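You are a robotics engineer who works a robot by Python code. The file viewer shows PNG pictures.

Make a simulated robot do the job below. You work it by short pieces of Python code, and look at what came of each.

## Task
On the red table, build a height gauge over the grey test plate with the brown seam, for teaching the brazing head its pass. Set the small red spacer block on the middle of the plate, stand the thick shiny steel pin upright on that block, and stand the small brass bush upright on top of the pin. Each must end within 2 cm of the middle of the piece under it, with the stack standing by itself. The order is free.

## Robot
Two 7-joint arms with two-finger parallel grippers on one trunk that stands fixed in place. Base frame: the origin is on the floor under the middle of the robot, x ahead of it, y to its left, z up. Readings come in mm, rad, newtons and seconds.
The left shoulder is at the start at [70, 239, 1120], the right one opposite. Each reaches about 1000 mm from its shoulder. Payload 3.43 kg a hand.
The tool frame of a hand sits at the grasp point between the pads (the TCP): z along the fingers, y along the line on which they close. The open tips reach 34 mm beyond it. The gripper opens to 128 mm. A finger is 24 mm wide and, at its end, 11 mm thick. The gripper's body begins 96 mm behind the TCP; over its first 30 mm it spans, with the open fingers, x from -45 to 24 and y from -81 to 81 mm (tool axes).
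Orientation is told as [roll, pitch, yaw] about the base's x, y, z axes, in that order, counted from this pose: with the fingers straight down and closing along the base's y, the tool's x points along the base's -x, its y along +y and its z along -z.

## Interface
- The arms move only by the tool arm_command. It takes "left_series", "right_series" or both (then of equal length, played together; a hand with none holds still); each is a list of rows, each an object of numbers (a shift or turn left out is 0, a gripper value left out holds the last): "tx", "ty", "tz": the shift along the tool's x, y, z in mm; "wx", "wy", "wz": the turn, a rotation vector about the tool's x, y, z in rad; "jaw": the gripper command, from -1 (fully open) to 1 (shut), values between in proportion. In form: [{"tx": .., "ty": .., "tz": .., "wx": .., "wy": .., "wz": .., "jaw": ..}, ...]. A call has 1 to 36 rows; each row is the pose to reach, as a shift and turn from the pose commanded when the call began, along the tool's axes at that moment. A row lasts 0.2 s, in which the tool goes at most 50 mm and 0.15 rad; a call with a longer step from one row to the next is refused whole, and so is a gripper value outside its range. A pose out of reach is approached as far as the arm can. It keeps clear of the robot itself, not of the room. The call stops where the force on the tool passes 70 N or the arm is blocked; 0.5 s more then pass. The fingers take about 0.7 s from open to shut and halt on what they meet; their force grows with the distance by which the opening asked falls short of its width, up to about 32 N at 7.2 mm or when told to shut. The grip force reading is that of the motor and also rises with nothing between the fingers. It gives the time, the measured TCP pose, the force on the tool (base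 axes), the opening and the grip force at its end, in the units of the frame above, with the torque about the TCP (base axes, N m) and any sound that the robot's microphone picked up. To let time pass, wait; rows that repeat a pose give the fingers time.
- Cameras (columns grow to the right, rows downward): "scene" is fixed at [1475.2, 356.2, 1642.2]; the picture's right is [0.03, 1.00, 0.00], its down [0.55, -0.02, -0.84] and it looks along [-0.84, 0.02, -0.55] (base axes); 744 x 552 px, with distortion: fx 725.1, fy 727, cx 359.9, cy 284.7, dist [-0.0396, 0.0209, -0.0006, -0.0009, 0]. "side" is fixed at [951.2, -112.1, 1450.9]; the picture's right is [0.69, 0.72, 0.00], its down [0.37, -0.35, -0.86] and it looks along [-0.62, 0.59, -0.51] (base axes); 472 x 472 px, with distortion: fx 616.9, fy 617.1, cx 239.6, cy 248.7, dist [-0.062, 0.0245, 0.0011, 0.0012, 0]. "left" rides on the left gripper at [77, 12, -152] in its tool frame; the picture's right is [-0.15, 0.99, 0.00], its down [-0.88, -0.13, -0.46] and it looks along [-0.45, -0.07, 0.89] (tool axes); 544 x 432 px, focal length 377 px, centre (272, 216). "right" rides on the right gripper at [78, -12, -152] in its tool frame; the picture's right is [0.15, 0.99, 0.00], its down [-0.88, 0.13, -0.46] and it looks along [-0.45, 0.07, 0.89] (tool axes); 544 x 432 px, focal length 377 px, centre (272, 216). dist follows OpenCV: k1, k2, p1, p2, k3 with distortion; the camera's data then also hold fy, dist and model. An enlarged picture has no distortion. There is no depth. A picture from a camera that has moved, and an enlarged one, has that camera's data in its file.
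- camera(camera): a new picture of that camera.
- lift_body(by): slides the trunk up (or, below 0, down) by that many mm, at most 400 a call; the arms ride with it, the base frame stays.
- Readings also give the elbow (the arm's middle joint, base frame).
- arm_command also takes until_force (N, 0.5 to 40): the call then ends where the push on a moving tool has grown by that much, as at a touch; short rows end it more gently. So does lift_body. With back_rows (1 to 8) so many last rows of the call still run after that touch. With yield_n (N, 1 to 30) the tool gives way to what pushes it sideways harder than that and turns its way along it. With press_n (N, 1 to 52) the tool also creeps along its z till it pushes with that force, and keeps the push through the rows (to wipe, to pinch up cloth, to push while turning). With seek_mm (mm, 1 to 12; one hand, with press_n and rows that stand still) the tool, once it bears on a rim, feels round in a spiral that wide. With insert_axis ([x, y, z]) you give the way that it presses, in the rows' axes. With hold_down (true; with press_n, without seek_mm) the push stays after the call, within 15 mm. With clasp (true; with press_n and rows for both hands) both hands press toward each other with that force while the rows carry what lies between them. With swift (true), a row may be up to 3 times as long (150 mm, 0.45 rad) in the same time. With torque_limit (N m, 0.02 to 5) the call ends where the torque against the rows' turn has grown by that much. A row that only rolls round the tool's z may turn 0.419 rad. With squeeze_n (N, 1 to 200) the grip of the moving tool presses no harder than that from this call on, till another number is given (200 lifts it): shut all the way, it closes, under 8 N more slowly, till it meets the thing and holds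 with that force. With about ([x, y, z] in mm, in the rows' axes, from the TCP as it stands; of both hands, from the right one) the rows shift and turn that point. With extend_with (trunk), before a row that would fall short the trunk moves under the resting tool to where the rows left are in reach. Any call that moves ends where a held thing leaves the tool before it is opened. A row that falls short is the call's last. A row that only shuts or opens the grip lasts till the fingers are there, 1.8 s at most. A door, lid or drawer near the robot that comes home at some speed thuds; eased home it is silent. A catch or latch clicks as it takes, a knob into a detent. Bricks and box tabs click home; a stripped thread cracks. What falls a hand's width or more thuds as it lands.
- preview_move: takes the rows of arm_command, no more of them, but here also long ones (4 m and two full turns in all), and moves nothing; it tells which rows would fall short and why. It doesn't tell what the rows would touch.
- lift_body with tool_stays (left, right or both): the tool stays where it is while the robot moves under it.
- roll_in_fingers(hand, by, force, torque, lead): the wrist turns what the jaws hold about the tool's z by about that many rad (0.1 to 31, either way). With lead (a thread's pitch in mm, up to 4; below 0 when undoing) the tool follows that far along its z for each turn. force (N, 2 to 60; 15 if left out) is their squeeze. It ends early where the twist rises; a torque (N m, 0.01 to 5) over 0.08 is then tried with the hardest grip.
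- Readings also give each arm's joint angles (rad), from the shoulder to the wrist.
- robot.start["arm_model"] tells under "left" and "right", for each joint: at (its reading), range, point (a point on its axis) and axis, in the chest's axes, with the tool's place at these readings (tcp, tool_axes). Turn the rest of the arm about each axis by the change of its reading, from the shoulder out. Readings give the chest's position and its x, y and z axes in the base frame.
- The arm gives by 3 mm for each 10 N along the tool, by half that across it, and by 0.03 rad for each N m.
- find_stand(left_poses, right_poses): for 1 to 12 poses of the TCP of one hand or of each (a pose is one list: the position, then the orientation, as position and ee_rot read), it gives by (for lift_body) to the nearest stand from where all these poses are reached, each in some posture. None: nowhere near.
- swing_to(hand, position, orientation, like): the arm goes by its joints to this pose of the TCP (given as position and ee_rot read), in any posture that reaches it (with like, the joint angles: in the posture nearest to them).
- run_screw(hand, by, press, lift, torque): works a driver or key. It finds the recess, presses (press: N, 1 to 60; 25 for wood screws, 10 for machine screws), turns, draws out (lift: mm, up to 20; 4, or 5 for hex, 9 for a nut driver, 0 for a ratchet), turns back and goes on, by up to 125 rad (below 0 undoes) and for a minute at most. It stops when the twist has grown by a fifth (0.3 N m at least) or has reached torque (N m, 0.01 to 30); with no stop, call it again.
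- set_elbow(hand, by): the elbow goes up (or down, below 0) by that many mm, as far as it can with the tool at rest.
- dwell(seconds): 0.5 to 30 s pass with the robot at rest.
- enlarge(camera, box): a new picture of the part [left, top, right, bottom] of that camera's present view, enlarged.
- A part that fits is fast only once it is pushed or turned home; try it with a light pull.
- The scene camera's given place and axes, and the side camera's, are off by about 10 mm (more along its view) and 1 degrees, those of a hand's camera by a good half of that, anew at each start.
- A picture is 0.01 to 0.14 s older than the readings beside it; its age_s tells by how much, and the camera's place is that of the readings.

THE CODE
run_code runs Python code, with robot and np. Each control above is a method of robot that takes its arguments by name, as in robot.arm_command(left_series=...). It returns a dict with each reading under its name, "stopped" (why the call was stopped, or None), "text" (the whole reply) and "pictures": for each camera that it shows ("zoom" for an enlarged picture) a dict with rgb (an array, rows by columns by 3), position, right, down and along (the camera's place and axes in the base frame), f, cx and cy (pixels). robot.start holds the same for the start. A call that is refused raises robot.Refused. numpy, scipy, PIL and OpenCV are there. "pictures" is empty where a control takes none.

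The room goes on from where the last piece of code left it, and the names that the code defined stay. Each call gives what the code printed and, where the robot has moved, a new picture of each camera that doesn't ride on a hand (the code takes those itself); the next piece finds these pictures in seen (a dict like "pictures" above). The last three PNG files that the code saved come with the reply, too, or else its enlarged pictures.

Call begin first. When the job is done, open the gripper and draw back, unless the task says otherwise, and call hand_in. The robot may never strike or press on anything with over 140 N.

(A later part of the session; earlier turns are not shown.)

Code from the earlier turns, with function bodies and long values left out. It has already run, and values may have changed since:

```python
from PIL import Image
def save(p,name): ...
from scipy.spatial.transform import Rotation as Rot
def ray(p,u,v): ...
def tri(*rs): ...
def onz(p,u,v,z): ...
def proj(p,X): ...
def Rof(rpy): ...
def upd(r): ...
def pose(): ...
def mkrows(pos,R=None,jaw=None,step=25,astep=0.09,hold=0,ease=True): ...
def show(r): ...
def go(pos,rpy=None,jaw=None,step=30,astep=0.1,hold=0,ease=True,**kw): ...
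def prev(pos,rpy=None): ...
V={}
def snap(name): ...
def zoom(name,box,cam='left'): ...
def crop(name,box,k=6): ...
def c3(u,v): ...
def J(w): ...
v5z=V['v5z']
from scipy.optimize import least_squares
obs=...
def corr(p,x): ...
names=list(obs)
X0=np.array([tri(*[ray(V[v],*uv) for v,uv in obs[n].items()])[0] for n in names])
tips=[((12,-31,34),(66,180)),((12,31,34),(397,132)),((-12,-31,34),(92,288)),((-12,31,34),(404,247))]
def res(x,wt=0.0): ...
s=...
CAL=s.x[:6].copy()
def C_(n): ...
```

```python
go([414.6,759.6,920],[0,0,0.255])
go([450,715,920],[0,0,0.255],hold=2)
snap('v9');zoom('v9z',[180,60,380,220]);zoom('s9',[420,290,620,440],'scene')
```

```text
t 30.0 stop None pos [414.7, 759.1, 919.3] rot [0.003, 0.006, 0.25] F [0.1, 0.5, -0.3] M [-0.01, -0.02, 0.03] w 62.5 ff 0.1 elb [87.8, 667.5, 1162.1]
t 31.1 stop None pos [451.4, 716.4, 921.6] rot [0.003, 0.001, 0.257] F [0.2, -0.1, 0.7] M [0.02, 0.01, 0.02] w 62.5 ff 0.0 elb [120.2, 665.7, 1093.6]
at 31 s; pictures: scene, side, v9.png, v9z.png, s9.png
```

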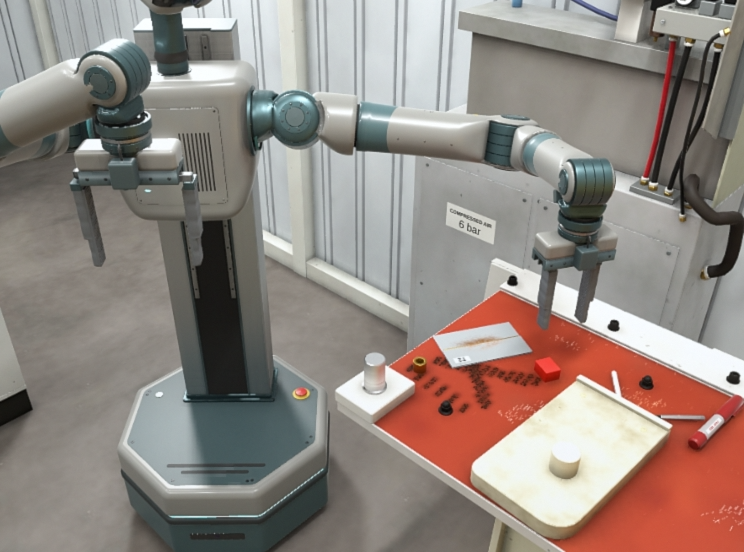

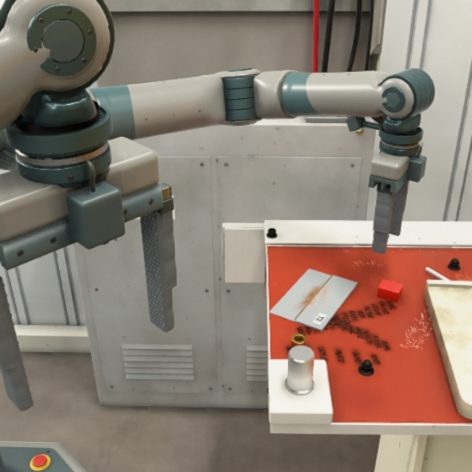

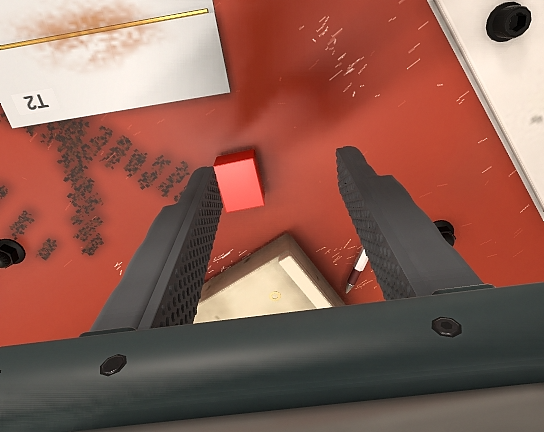

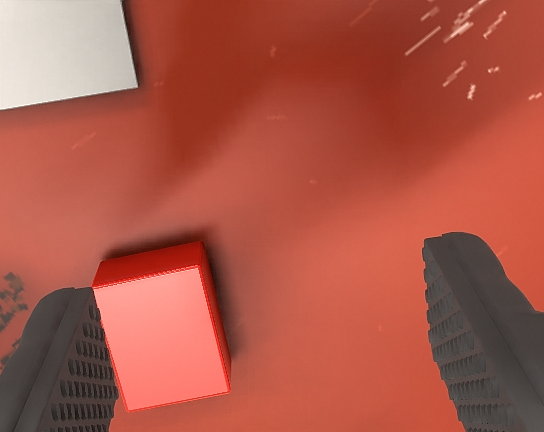

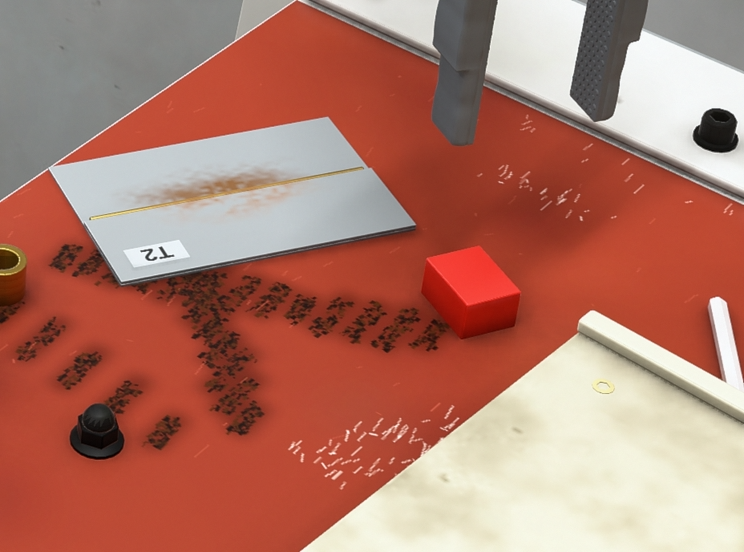

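```python
q=C_('v9z')
P=np.array([onz(q,*a,818.7) for a in [(92,288),(208,263),(231,391),(126,412)]])
print(P.round(1),P.mean(0),[np.linalg.norm(P[i]-P[(i+1)%4]).round(1) for i in range(4)],[np.degrees(np.arctan2(*(P[(i+1)%4]-P[i])[[1,0]])).round(1) for i in range(4)])
print('plate C',onz(q,138,87,799.6))
bc=P.mean(0)
# keep my own record of the commanded pose, so that reading noise does not pile up
go([bc[0],bc[1],868],[0,0,0.255],hold=2)
snap('v10');zoom('v10z',[190,90,370,234])
```

```text
[[475.3 674.1 818.7]
 [465.2 703.7 818.7]
 [501.2 713.4 818.7]
 [510.8 685.  818.7]] [488.13507249 694.06699018 818.7       ] [np.float64(31.3), np.float64(37.3), np.float64(30.0), np.float64(37.2)] [np.float64(108.9), np.float64(15.1), np.float64(-71.3), np.float64(-163.0)]
plate C [426.54097335 681.46764299 799.6       ]
t 32.3 stop None pos [489.6, 693.8, 868.7] rot [-0.003, -0.003, 0.26] F [0.4, -0.3, 0.1] M [0.01, 0.02, 0.01] w 62.5 ff 0.1 elb [153.6, 654.9, 1042.7]
at 32 s; pictures: scene, side, v10.png, v10z.png
```

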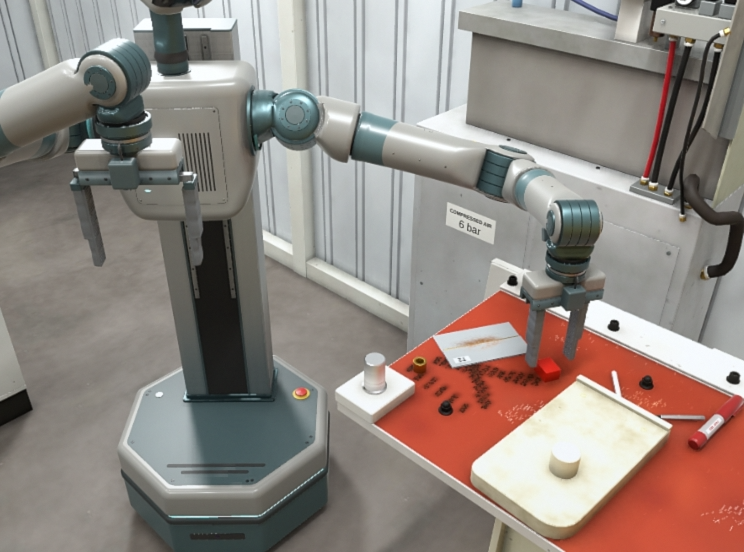

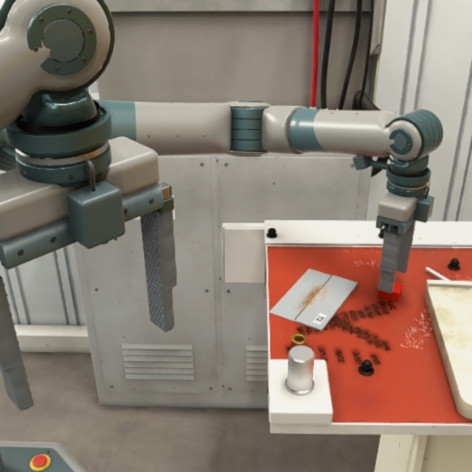

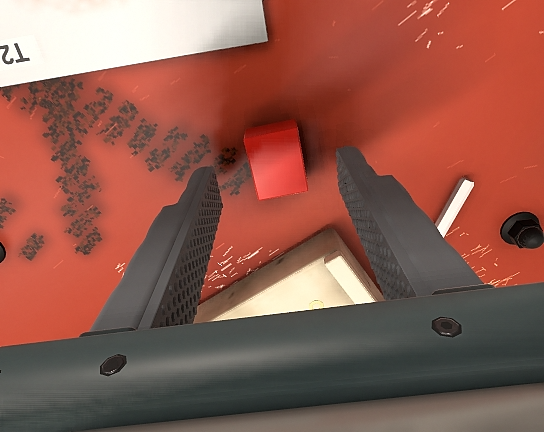

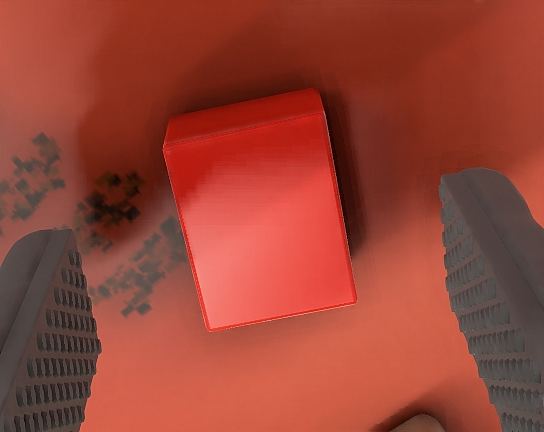

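```python
q=C_('v10z')
P=np.array([onz(q,*a,818.7) for a in [(164,147),(324,111),(357,303),(209,332)]])
print(P.round(1),P.mean(0),[np.linalg.norm(P[i]-P[(i+1)%4]).round(1) for i in range(4)],[np.degrees(np.arctan2(*(P[(i+1)%4]-P[i])[[1,0]])).round(1) for i in range(4)])
bc=P.mean(0)
go([bc[0],bc[1],836],[0,0,0.30],until_force=5,step=10)
snap('v11');zoom('v11z',[190,110,370,254])
```

```text
[[475.9 675.1 818.7]
 [466.2 703.  818.7]
 [502.5 714.8 818.7]
 [512.  686.9 818.7]] [489.14740279 694.93795939 818.7       ] [np.float64(29.6), np.float64(38.2), np.float64(29.5), np.float64(37.9)] [np.float64(109.3), np.float64(18.0), np.float64(-71.3), np.float64(-161.9)]
t 34.2 stop None pos [488.5, 695.4, 835.2] rot [0.004, 0.001, 0.293] F [-0.1, -0.3, -0.4] M [-0.02, 0.01, 0.02] w 62.5 ff 0.2 elb [150.8, 652.1, 1032.4]
at 34 s; pictures: scene, side, v11.png, v11z.png
```

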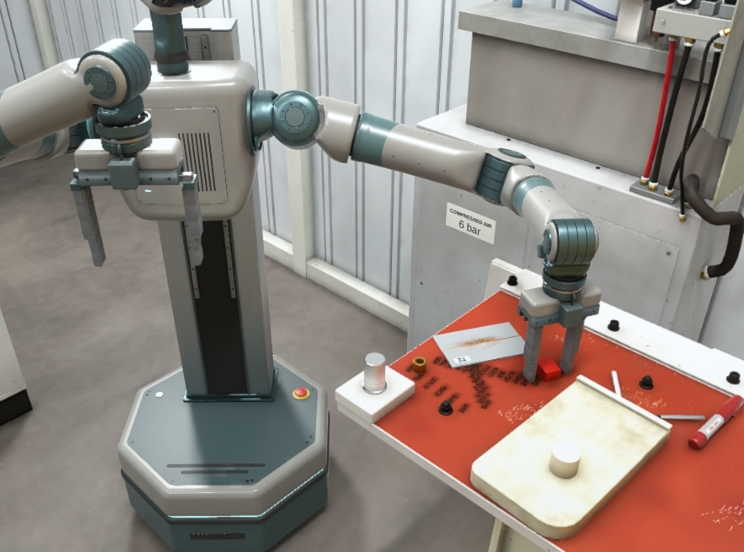

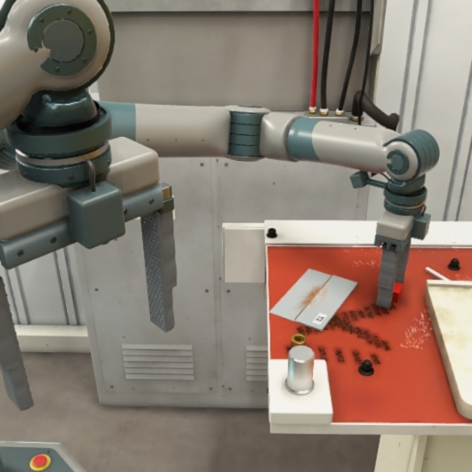

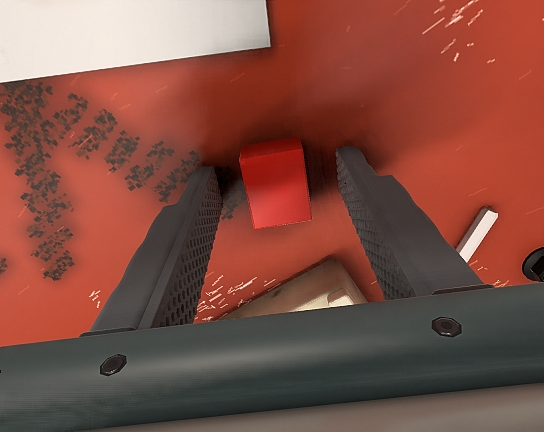

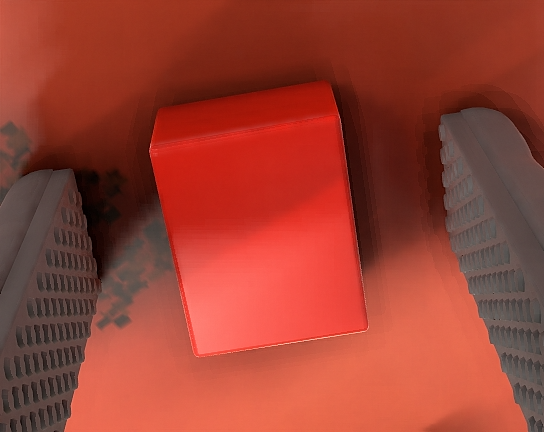

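```python
def grip(jaw,n=1,**kw):
    r=upd(robot.arm_command(left_series=[{'jaw':float(jaw)}]*n,**kw)); show(r); return r
grip(1,6,squeeze_n=15)
gp=pose()
go([gp[0][0],gp[0][1],900],None)
snap('v12');zoom('v12z',[190,110,370,254])
zoom('pl',[425,310,540,380],'scene')
```

```text
t 37.4 stop None pos [489.0, 695.3, 835.4] rot [-0.004, 0.003, 0.294] F [-0.3, 0.6, 2.0] M [0.02, -0.02, -0.04] w 29.1 ff 15.8 elb [148.2, 651.4, 1030.0]
t 38.7 stop None pos [488.5, 693.2, 902.2] rot [-0.004, 0.005, 0.294] F [-0.4, -0.3, -0.3] M [0.01, 0.03, 0.01] w 29.1 ff 15.7 elb [161.9, 652.2, 1052.6]
at 39 s; pictures: scene, side, v12.png, v12z.png, pl.png
```

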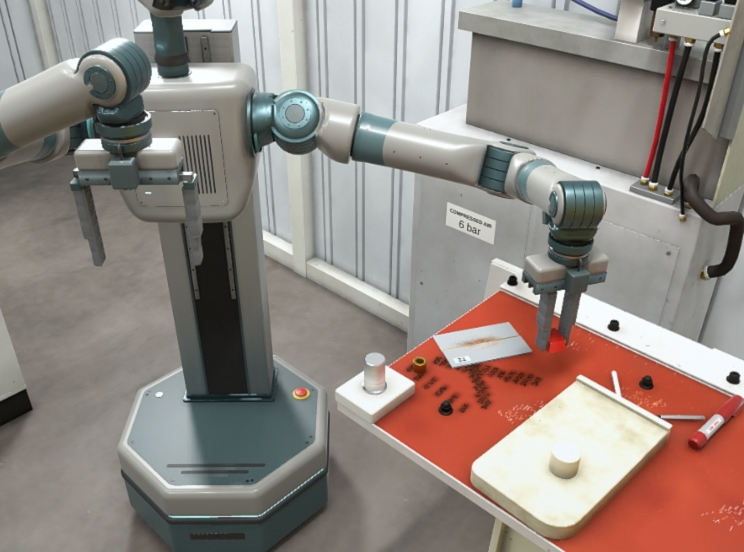

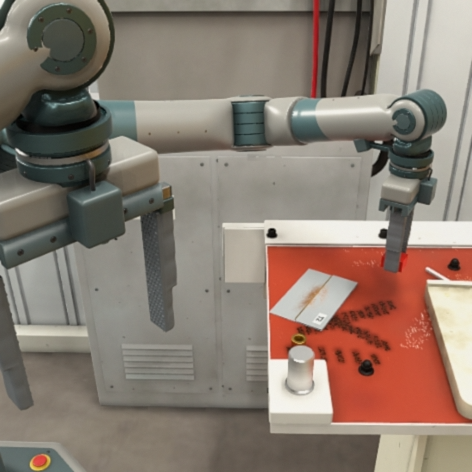

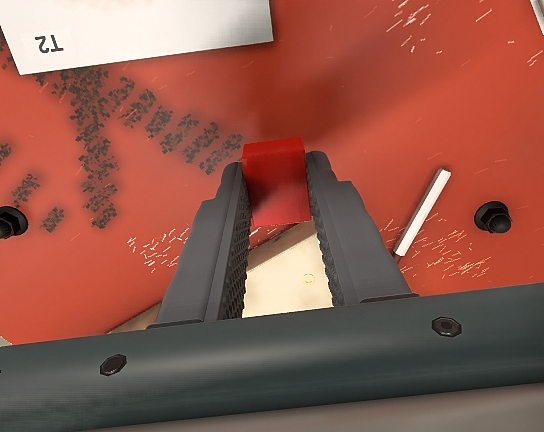

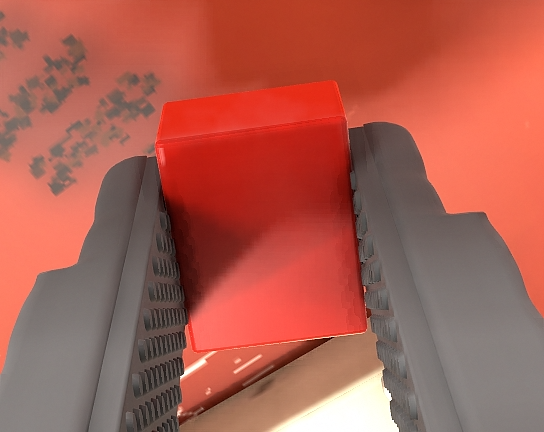

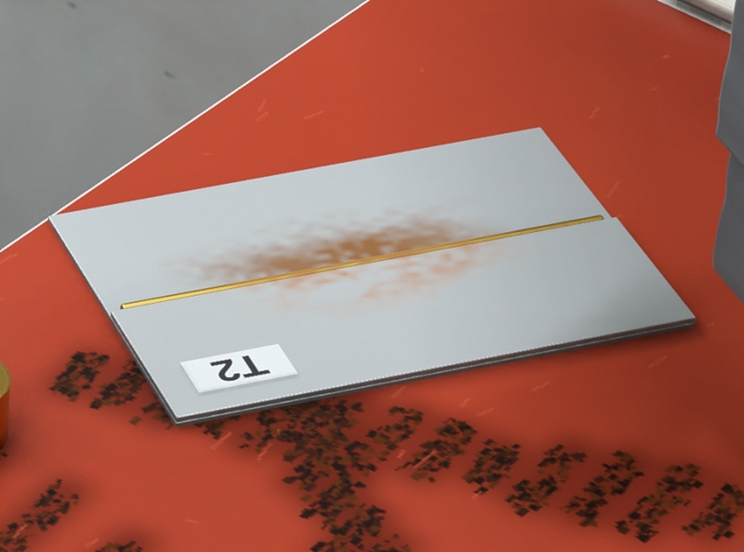

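```python
PC=np.array([398.9,591.7]); ya=np.radians(15.2); ux=np.array([np.cos(ya),np.sin(ya)]); uy=np.array([-ux[1],ux[0]])
go([*(PC-27*ux),890],[0,0,ya])
snap('v13');zoom('v13z',[20,100,240,276])
T={}
for off in (-27,27,0):
    xy=PC+off*ux
    go([*xy,846],[0,0,ya],hold=1)
    r=go([*xy,830],[0,0,ya],until_force=3,step=1.5,ease=False)
    r=upd(robot.dwell(seconds=1));show(r)
    zz=robot.enlarge(camera='scene',box=[425,300,545,390])['pictures']['zoom']; T[off]=(r,zz,corr(snap('tmp'),CAL)); save(zz,'t%d.png'%off)
    go([*xy,850],[0,0,ya])
save(V['v13z'],'v13z.png');save(T[-27][1],'ta.png');save(T[27][1],'tb.png')
```

```text
t 40.6 stop None pos [370.7, 584.3, 886.0] rot [0.0, -0.002, 0.267] F [0.7, -0.1, -0.3] M [-0.02, -0.05, 0.0] w 29.1 ff 15.1 elb [50.5, 654.2, 1228.0]
t 41.8 stop None pos [375.4, 586.0, 845.3] rot [0.0, -0.002, 0.267] F [-0.2, 0.5, -1.7] M [-0.01, -0.02, 0.01] w 29.1 ff 16.1 elb [64.3, 661.5, 1208.1]
t 44.3 stop stopped in row 10 (left hand): the force on the tool changed by as much as was asked; the commanded pose now lies on the row's line, as far along as the tool got pos [373.0, 585.4, 837.8] rot [0.0, -0.002, 0.267] F [0.6, 0.0, 1.6] M [0.01, -0.04, 0.01] w 29.1 ff 15.9 elb [62.7, 661.1, 1207.0]
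t 45.3 stop None pos [372.7, 586.4, 837.8] rot [-0.001, -0.002, 0.267] F [-0.5, -0.7, -0.1] M [-0.03, -0.02, -0.02] w 29.1 ff 15.2 elb [62.7, 661.1, 1207.0]
t 45.9 stop None pos [373.5, 584.4, 848.7] rot [0.002, -0.001, 0.258] F [-0.5, 0.7, -0.2] M [-0.02, 0.01, 0.0] w 29.1 ff 16.0 elb [63.0, 658.7, 1210.3]
t 47.1 stop None pos [423.0, 598.9, 845.2] rot [0.0, -0.003, 0.268] F [-0.3, 0.5, -0.4] M [0.05, 0.01, 0.0] w 29.1 ff 15.5 elb [92.5, 667.5, 1135.3]
t 49.3 stop stopped in row 8 (left hand): the force on the tool changed by as much as was asked; the commanded pose now lies on the row's line, as far along as the tool got pos [425.5, 597.5, 840.4] rot [0.0, -0.003, 0.268] F [-0.2, 0.6, 0.9] M [0.04, -0.03, -0.01] w 29.1 ff 15.4 elb [92.9, 667.4, 1130.2]
t 50.3 stop None pos [425.6, 597.3, 840.4] rot [-0.002, -0.003, 0.268] F [0.0, 0.6, 1.0] M [0.02, -0.03, 0.03] w 29.1 ff 15.7 elb [92.9, 667.4, 1130.2]
t 50.9 stop None pos [423.4, 600.0, 848.7] rot [0.003, 0.006, 0.268] F [-0.6, -0.1, 0.7] M [-0.03, 0.02, 0.02] w 29.1 ff 15.4 elb [93.5, 668.2, 1134.4]
t 51.9 stop None pos [398.6, 590.2, 846.3] rot [-0.003, 0.001, 0.26] F [-0.2, 0.3, -0.4] M [0.0, 0.0, -0.01] w 29.1 ff 15.5 elb [77.3, 665.7, 1174.7]
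t 53.8 stop stopped in row 7 (left hand): the force on the tool changed by as much as was asked; the commanded pose now lies on the row's line, as far along as the tool got pos [400.5, 593.1, 838.5] rot [-0.003, 0.001, 0.26] F [-0.6, 0.9, 1.7] M [-0.04, 0.01, -0.01] w 29.1 ff 15.5 elb [80.4, 667.6, 1173.2]
t 54.8 stop None pos [400.5, 592.9, 838.5] rot [-0.003, 0.001, 0.26] F [0.7, -0.7, 1.4] M [0.0, 0.02, 0.01] w 29.1 ff 15.5 elb [80.4, 667.6, 1173.2]
t 55.6 stop None pos [398.4, 592.4, 852.4] rot [0.006, 0.0, 0.27] F [1.4, -0.2, -0.3] M [-0.03, 0.0, 0.02] w 29.1 ff 15.6 elb [79.6, 664.4, 1179.6]
at 56 s; pictures: scene, side, v13z.png, ta.png, tb.png
```

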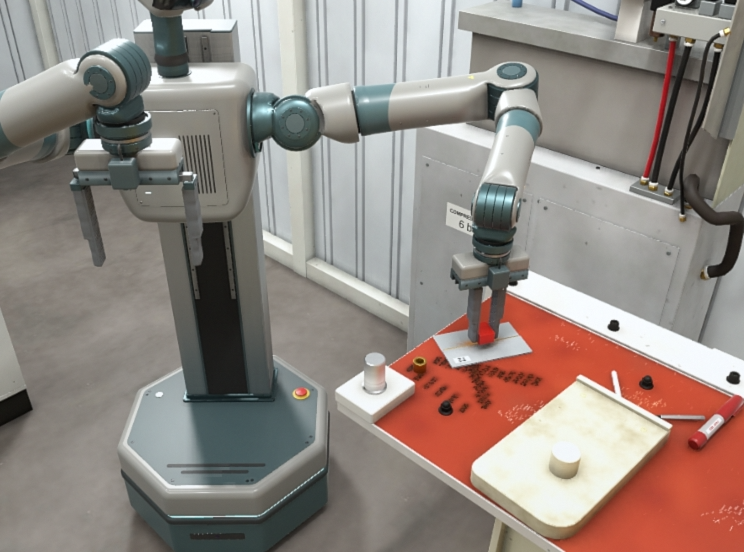

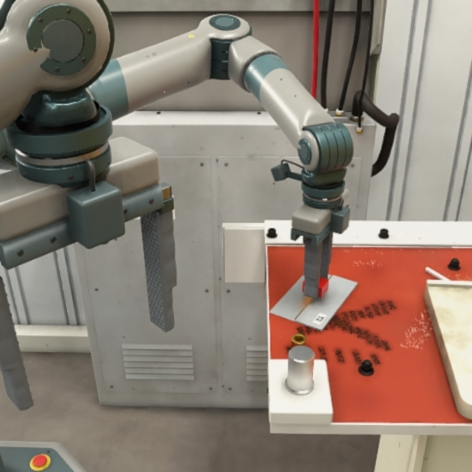

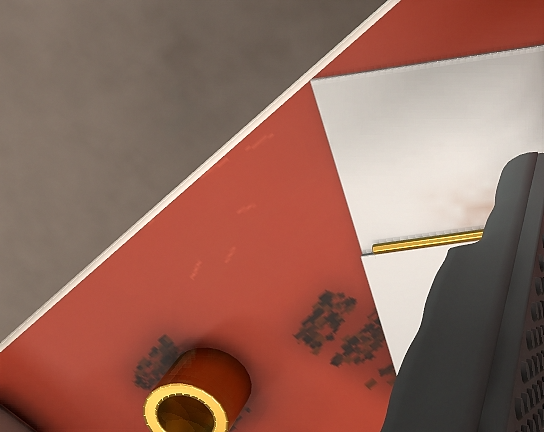

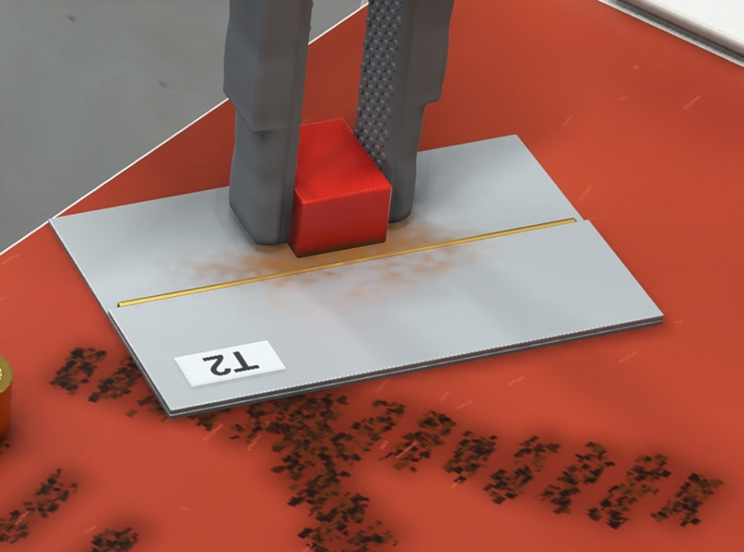

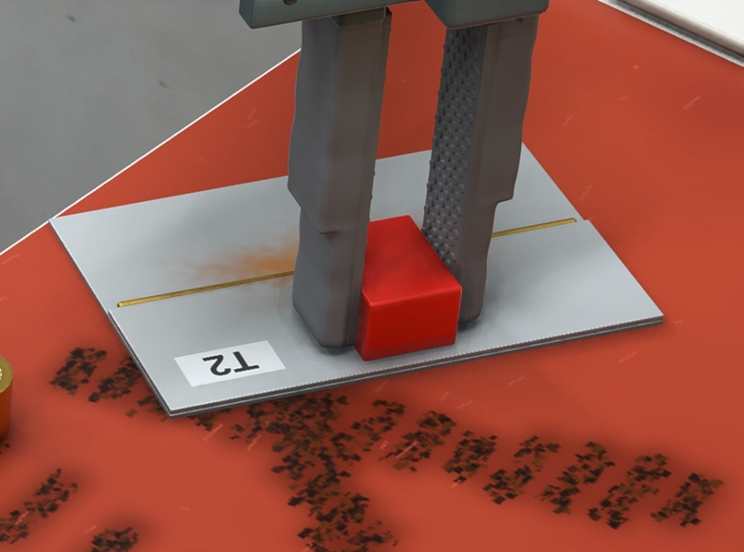

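```python
q=C_('v13z')
for nm,uv,z in [('A',(310,79),798),('step',(361,255),800),('bead',(373,247),799.5)]:
    X=onz(q,*uv,z); print(nm,X.round(1),((X[:2]-PC)@ux).round(1),((X[:2]-PC)@uy).round(1))
q=C_('v8')
for nm,uv,z in [('C',(129,181),800),('step',(96,84),800),('bead',(86,83),799.5)]:
    X=onz(q,*uv,z); print(nm,X.round(1),((X[:2]-PC)@ux).round(1),((X[:2]-PC)@uy).round(1))
im=np.hstack([T[k][2]['rgb'] for k in (-27,0,27)]);Image.fromarray(im.astype(np.uint8)).save('three.png')
save(T[0][1],'tc.png')
zoom('e1',[425,325,470,375],'scene')
```

```text
A [371.4 502.2 798. ] -50.0 -79.2
step [419.8 515.4 800. ] 0.2 -79.1
bead [417.2 518.6 799.5] -1.5 -75.3
C [424.2 682.4 800. ] 48.2 80.9
step [376.7 670.2 800. ] -0.8 81.6
bead [376.9 665.4 799.5] -1.9 76.9
at 56 s; pictures: three.png, tc.png, e1.png
```

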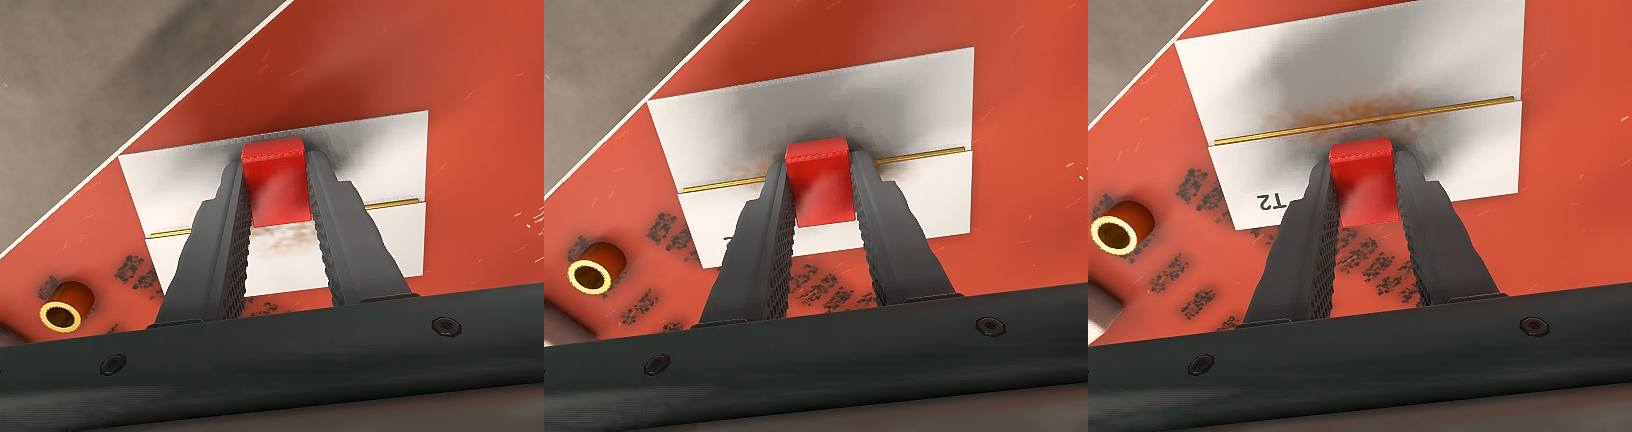

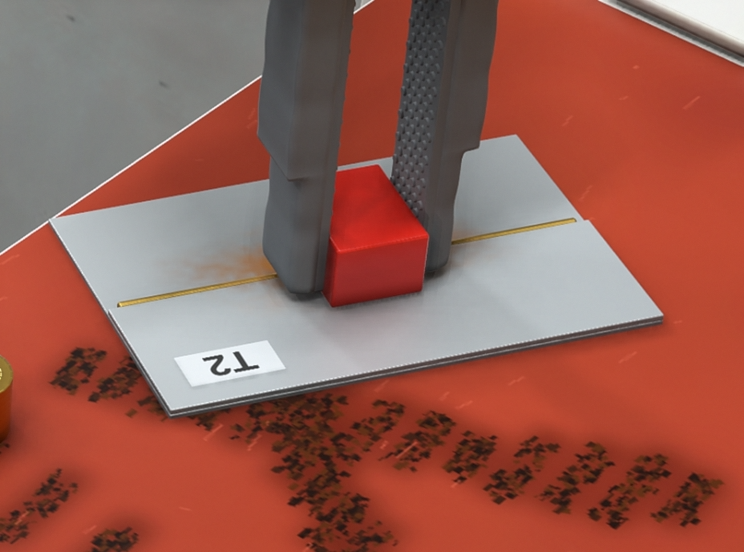

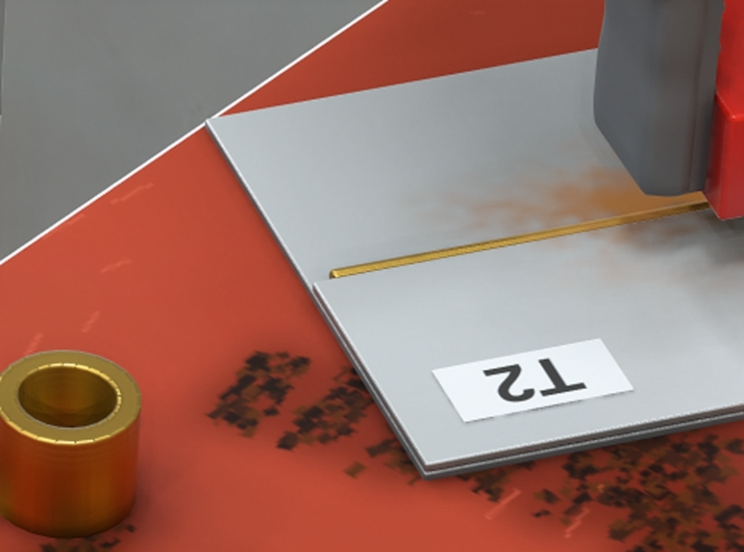

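```python
def intool(q,u,v,tz):
    o,d=ray(q,u,v);t,R=q['tcp'];o=R.T@(o-t);d=R.T@d
    return o+d*(tz-o[2])/d[2]
q=C_('v12z')
P=np.array([intool(q,*a,16.7) for a in [(155,143),(346,117),(367,333),(191,351)]]);print(P.round(1),P.mean(0))
xy=PC+9*ux-(Rof([0,0,ya])@P.mean(0))[:2];print(xy)
go([*xy,846],[0,0,ya],hold=1)
go([*xy,832],[0,0,ya],until_force=2.5,step=1.5,ease=False)
snap('v14')
```

```text
[[ 20.2 -13.9  16.7]
 [ 19.9  15.1  16.7]
 [-17.2  14.6  16.7]
 [-16.1 -14.7  16.7]] [ 1.67960218  0.26407323 16.7       ]
[409.2752294 594.2452411]
t 56.3 stop None pos [410.7, 593.1, 845.4] rot [-0.003, 0.004, 0.268] F [-0.2, 1.1, 0.6] M [0.01, 0.04, -0.02] w 29.1 ff 15.3 elb [86.2, 667.6, 1156.8]
t 58.1 stop stopped in row 7 (left hand): the force on the tool changed by as much as was asked; the commanded pose now lies on the row's line, as far along as the tool got pos [408.3, 594.2, 839.8] rot [-0.003, 0.002, 0.268] F [-0.6, 0.8, 1.5] M [-0.04, 0.03, 0.02] w 29.1 ff 15.4 elb [86.2, 667.6, 1156.8]
at 58 s; pictures: scene, side, v14.png
```

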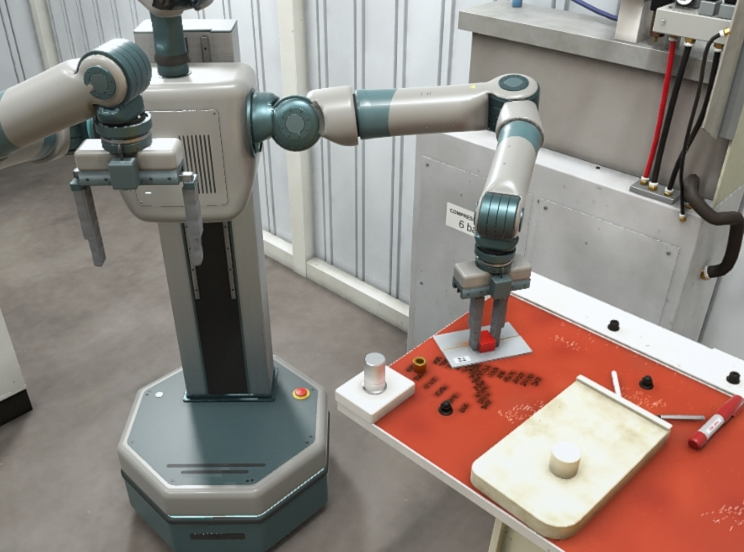

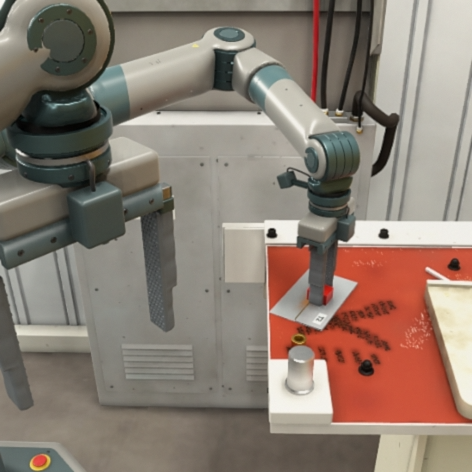

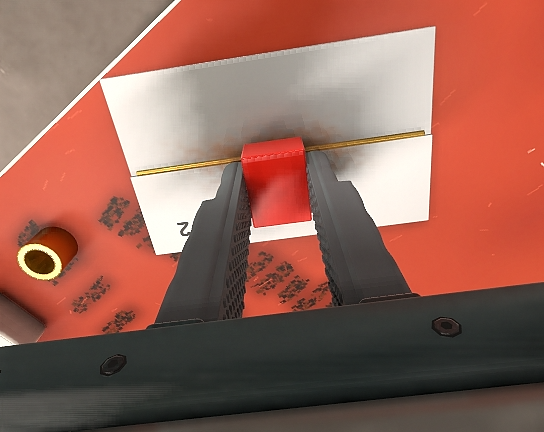

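```python
grip(J(70),4)
p=pose()[0]
go([p[0],p[1],890],[0,0,ya],hold=1)
snap('v15');zoom('v15z',[190,90,370,234]);zoom('s15',[425,300,545,390],'scene')
```

```text
t 59.6 stop None pos [407.8, 594.5, 839.5] rot [0.001, 0.0, 0.262] F [0.2, -0.3, 0.4] M [-0.03, -0.02, -0.01] w 70.2 ff 0.0 elb [82.4, 666.7, 1157.5]
t 60.7 stop None pos [409.6, 592.1, 891.4] rot [0.001, -0.001, 0.27] F [0.3, 0.9, -0.5] M [0.0, -0.03, -0.01] w 70.2 ff 0.0 elb [76.7, 667.4, 1177.7]
at 61 s; pictures: scene, side, v15.png, v15z.png, s15.png
```

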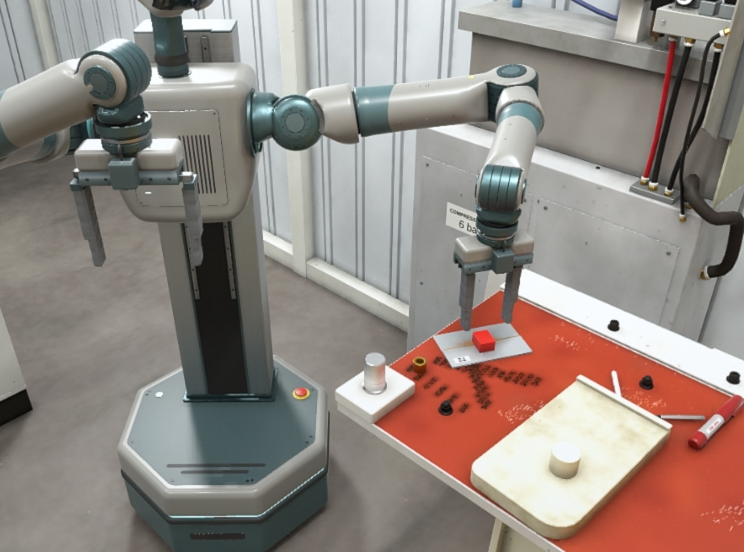

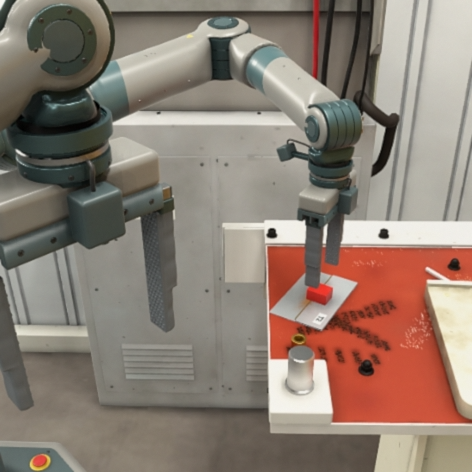

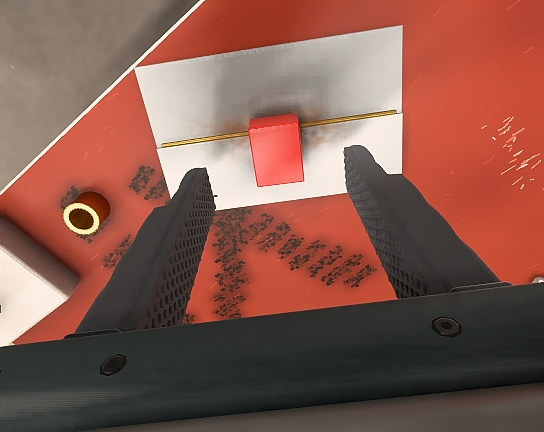

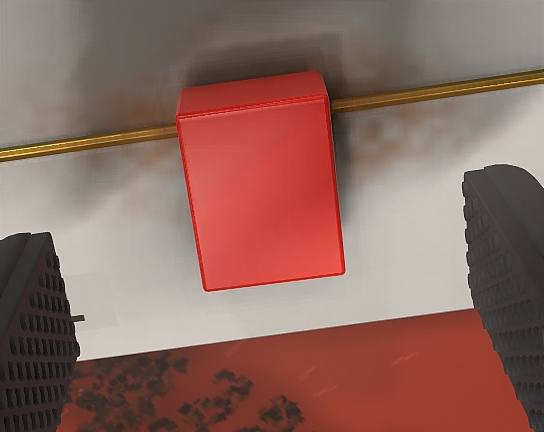

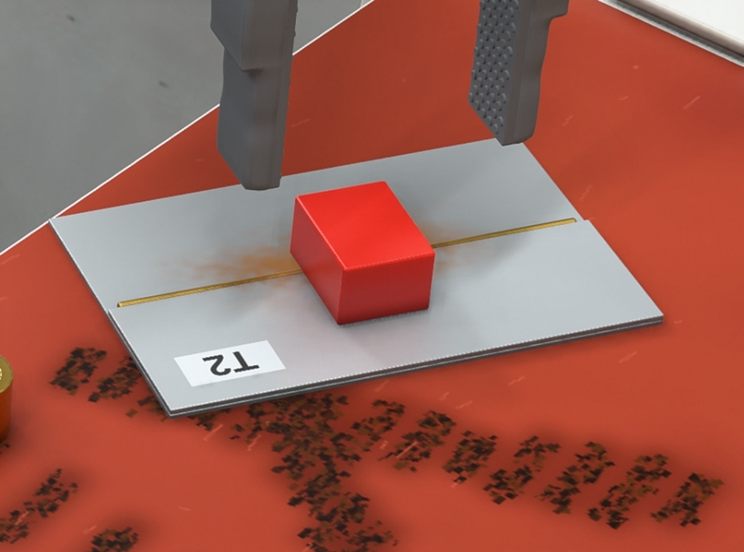

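```python
q=C_('v15z')
P=np.array([onz(q,*a,822.7) for a in [(177,116),(329,95),(345,273),(204,292)]]);BC=P.mean(0)
print(P.round(1),BC,((BC[:2]-PC)@ux).round(1),((BC[:2]-PC)@uy).round(1))
go([409,592,965],[0,0,ya],jaw=J(90))
go([480,400,965],[0,0,ya],hold=1);snap('v16');zoom('v16z',[170,150,370,310])
go([545,384,945],[0,0,ya],hold=1);snap('v17');zoom('v17z',[170,80,370,240])
save(V['v16z'],'v16z.png')
```

```text
[[393.4 573.  822.7]
 [385.8 601.6 822.7]
 [421.7 610.6 822.7]
 [429.5 582.1 822.7]] [407.57953667 591.82044957 822.7       ] 8.4 -2.2
t 61.8 stop None pos [408.3, 593.2, 963.8] rot [-0.002, 0.002, 0.262] F [1.3, -0.1, 0.2] M [0.0, -0.02, 0.0] w 90.3 ff 0.0 elb [76.1, 663.3, 1187.8]
t 64.5 stop None pos [480.7, 400.1, 965.8] rot [0.0, 0.002, 0.262] F [-0.3, -0.6, -0.2] M [0.01, 0.0, -0.04] w 90.3 ff 0.1 elb [259.7, 619.0, 1068.9]
t 65.8 stop None pos [544.0, 384.6, 944.9] rot [-0.002, -0.004, 0.27] F [-0.2, -0.2, 0.1] M [0.01, -0.04, 0.0] w 90.3 ff 0.0 elb [300.7, 602.1, 1084.0]
at 66 s; pictures: scene, side, v17.png, v17z.png, v16z.png
```

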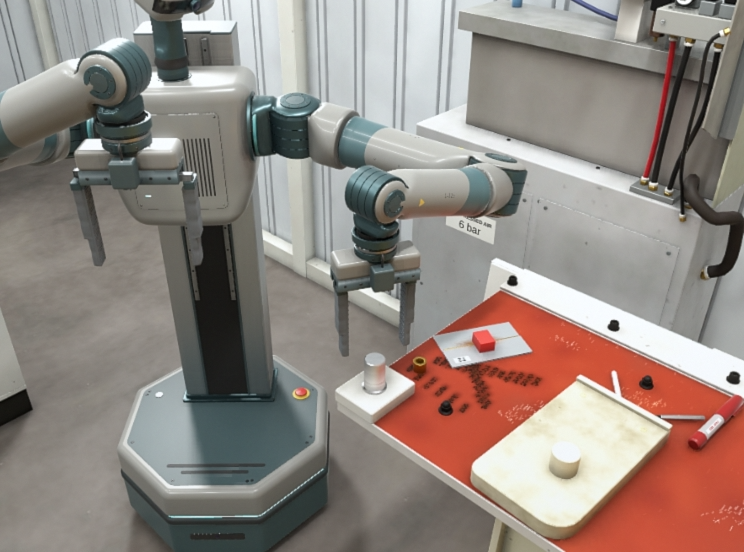

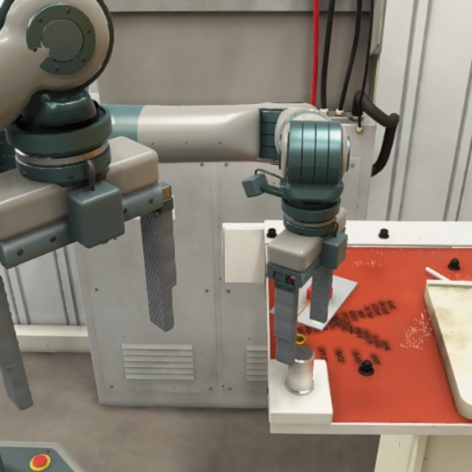

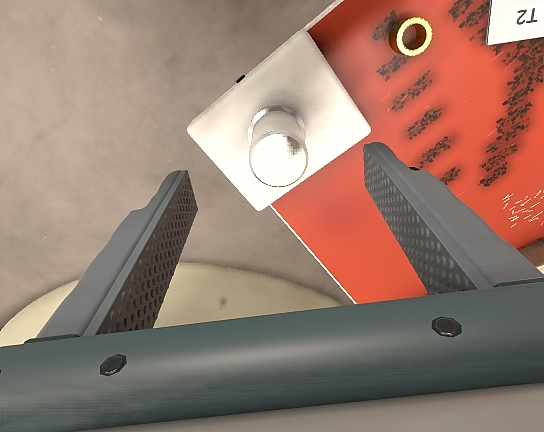

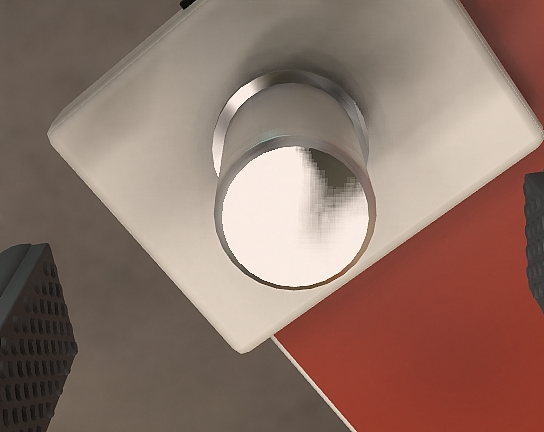

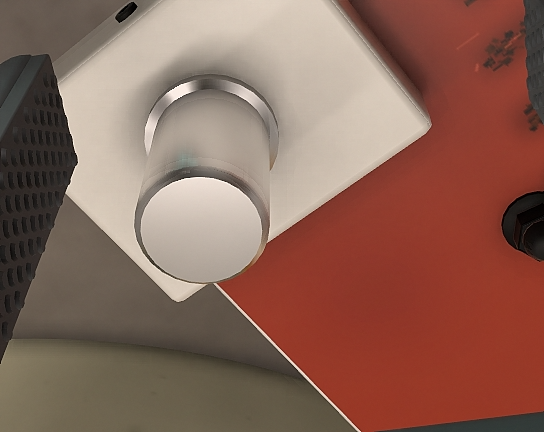

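```python
q17=C_('v17z');q16=C_('v16z');q2=C_('v2z')
PT=tri(ray(q17,295.5,216.5),ray(q16,201,230),ray(q2,206,365));print(PT)
print('white corner',tri(ray(q17,243,351),ray(q16,178,301),ray(q2,235,402)))
print('white corner',tri(ray(q17,543,136),ray(q16,429,124),ray(q2,371,243)))
zt=PT[0][2]
print('top dia',np.linalg.norm(onz(q17,222,217,zt)-onz(q17,369,217,zt)),'outer',np.linalg.norm(onz(q17,215,213,zt-2)-onz(q17,376,213,zt-2)))
print(onz(q17,295.5,216.5,zt))
for z in (820,823,826): print(z,onz(q17,290,69,z),onz(q17,212,146,z),onz(q17,369,146,z))
```

```text
(array([542.2, 385.9, 886.3]), [0.4, 0.9, 0.6])
white corner (array([605.4, 379.9, 827.5]), [0.5, 0.9, 0.5])
white corner (array([533.2, 453.4, 823. ]), [0.5, 0.6, 0.2])
top dia 31.56707410810803 outer 34.838250377064774
[541.97574955 385.5584036  886.3       ]
820 [524.32224207 383.1200286  820.        ] [547.37753267 364.60677615 820.        ] [542.12076037 407.24735088 820.        ]
823 [523.73735124 382.99622325 823.        ] [546.54129871 364.68479774 823.        ] [541.34183447 406.86051537 823.        ]
826 [523.15246042 382.87241789 826.        ] [545.70506476 364.76281932 826.        ] [540.56290856 406.47367986 826.        ]
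at 66 s; pictures: none, as the robot has not moved
```

```python
go([542.2,385.8,930],[0,0,ya],jaw=J(70),hold=2)
snap('v18')
go([542.2,385.8,872],[0,0,ya],until_force=5,step=10)
snap('v19');zoom('v19z',[180,120,380,280]);zoom('s19',[315,320,435,410],'scene')
```

```text
t 67.0 stop None pos [543.1, 385.2, 931.0] rot [0.004, -0.002, 0.265] F [-0.2, 0.4, -0.6] M [0.03, -0.01, -0.03] w 70.3 ff 0.0 elb [299.9, 606.1, 1077.0]
t 70.2 stop None pos [542.1, 385.9, 870.9] rot [0.004, -0.002, 0.265] F [0.6, 0.3, -0.6] M [0.03, -0.01, 0.01] w 70.3 ff 0.0 elb [289.2, 605.4, 1054.0]
at 70 s; pictures: scene, side, v19.png, v19z.png, s19.png
```

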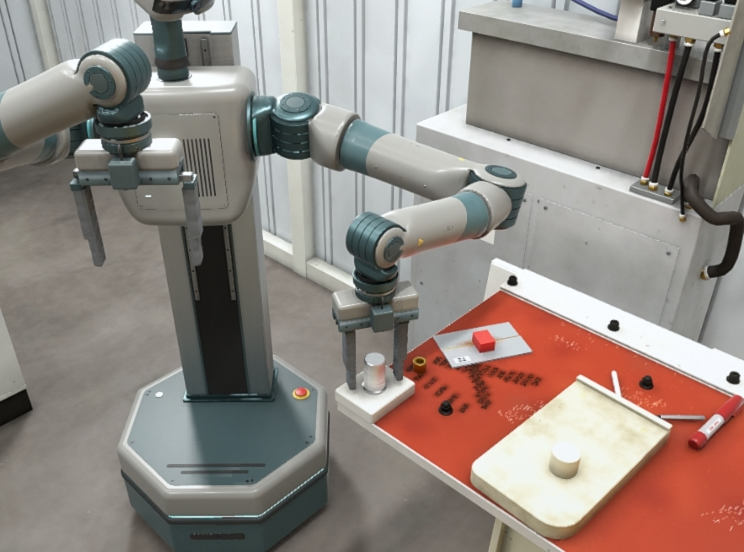

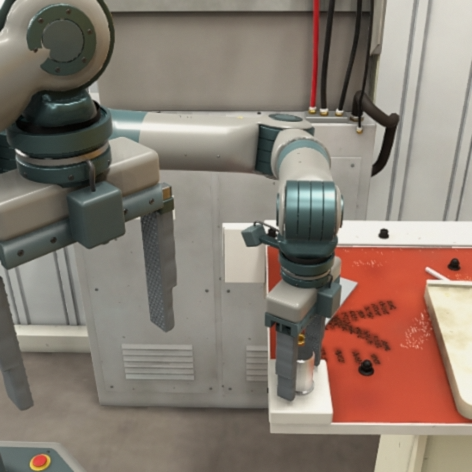

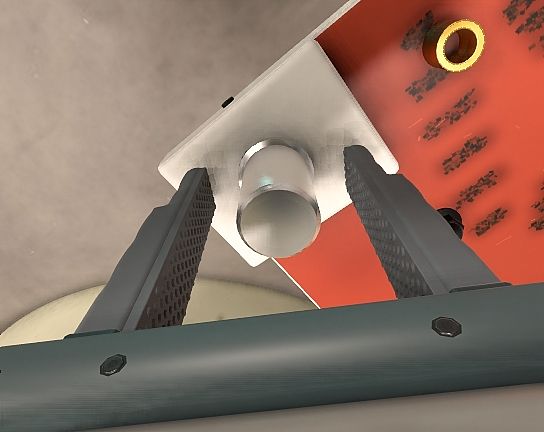

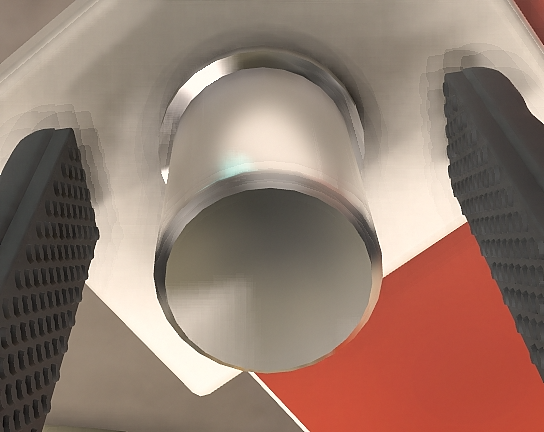

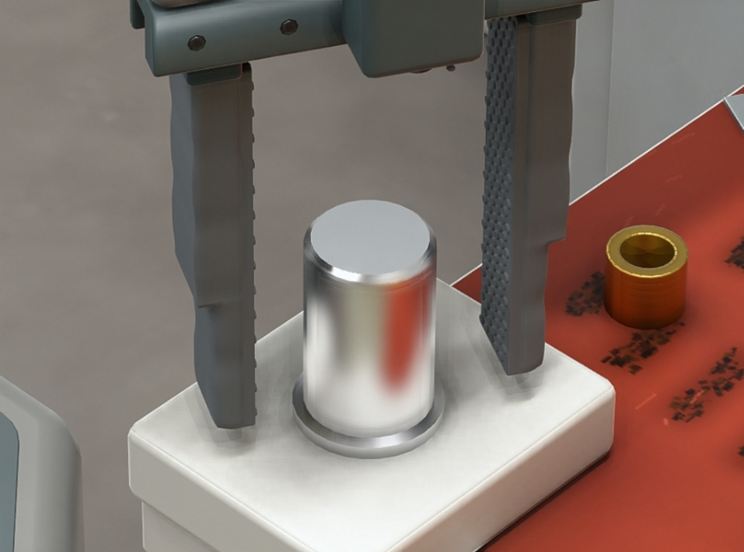

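```python
q=C_('v19z');print(intool(q,267,280,-15.4))
grip(1,6,squeeze_n=30)
p=pose()[0];pg=p.copy()
go([p[0],p[1],p[2]+20],None,until_force=14,step=3,ease=False)
r=upd(robot.dwell(seconds=1));show(r)
snap('v20');zoom('v20z',[180,120,380,280]);zoom('s20',[315,320,435,410],'scene')
```

```text
[  1.09102312   0.24895316 -15.4       ]
t 71.7 stop None pos [542.1, 385.8, 870.7] rot [0.002, 0.0, 0.265] F [-0.4, 0.6, 1.0] M [0.02, -0.03, 0.03] w 35.3 ff 32.5 elb [289.2, 605.4, 1054.0]
t 73.5 stop None pos [542.4, 385.5, 889.9] rot [0.002, 0.0, 0.265] F [0.2, -0.6, -4.5] M [0.01, 0.06, -0.03] w 35.3 ff 32.4 elb [293.6, 603.6, 1063.4]
t 74.5 stop None pos [542.4, 385.6, 889.9] rot [0.0, 0.002, 0.265] F [0.9, -0.7, -4.1] M [-0.03, -0.02, -0.03] w 35.3 ff 31.6 elb [293.6, 603.6, 1063.4]
at 74 s; pictures: scene, side, v20.png, v20z.png, s20.png
```

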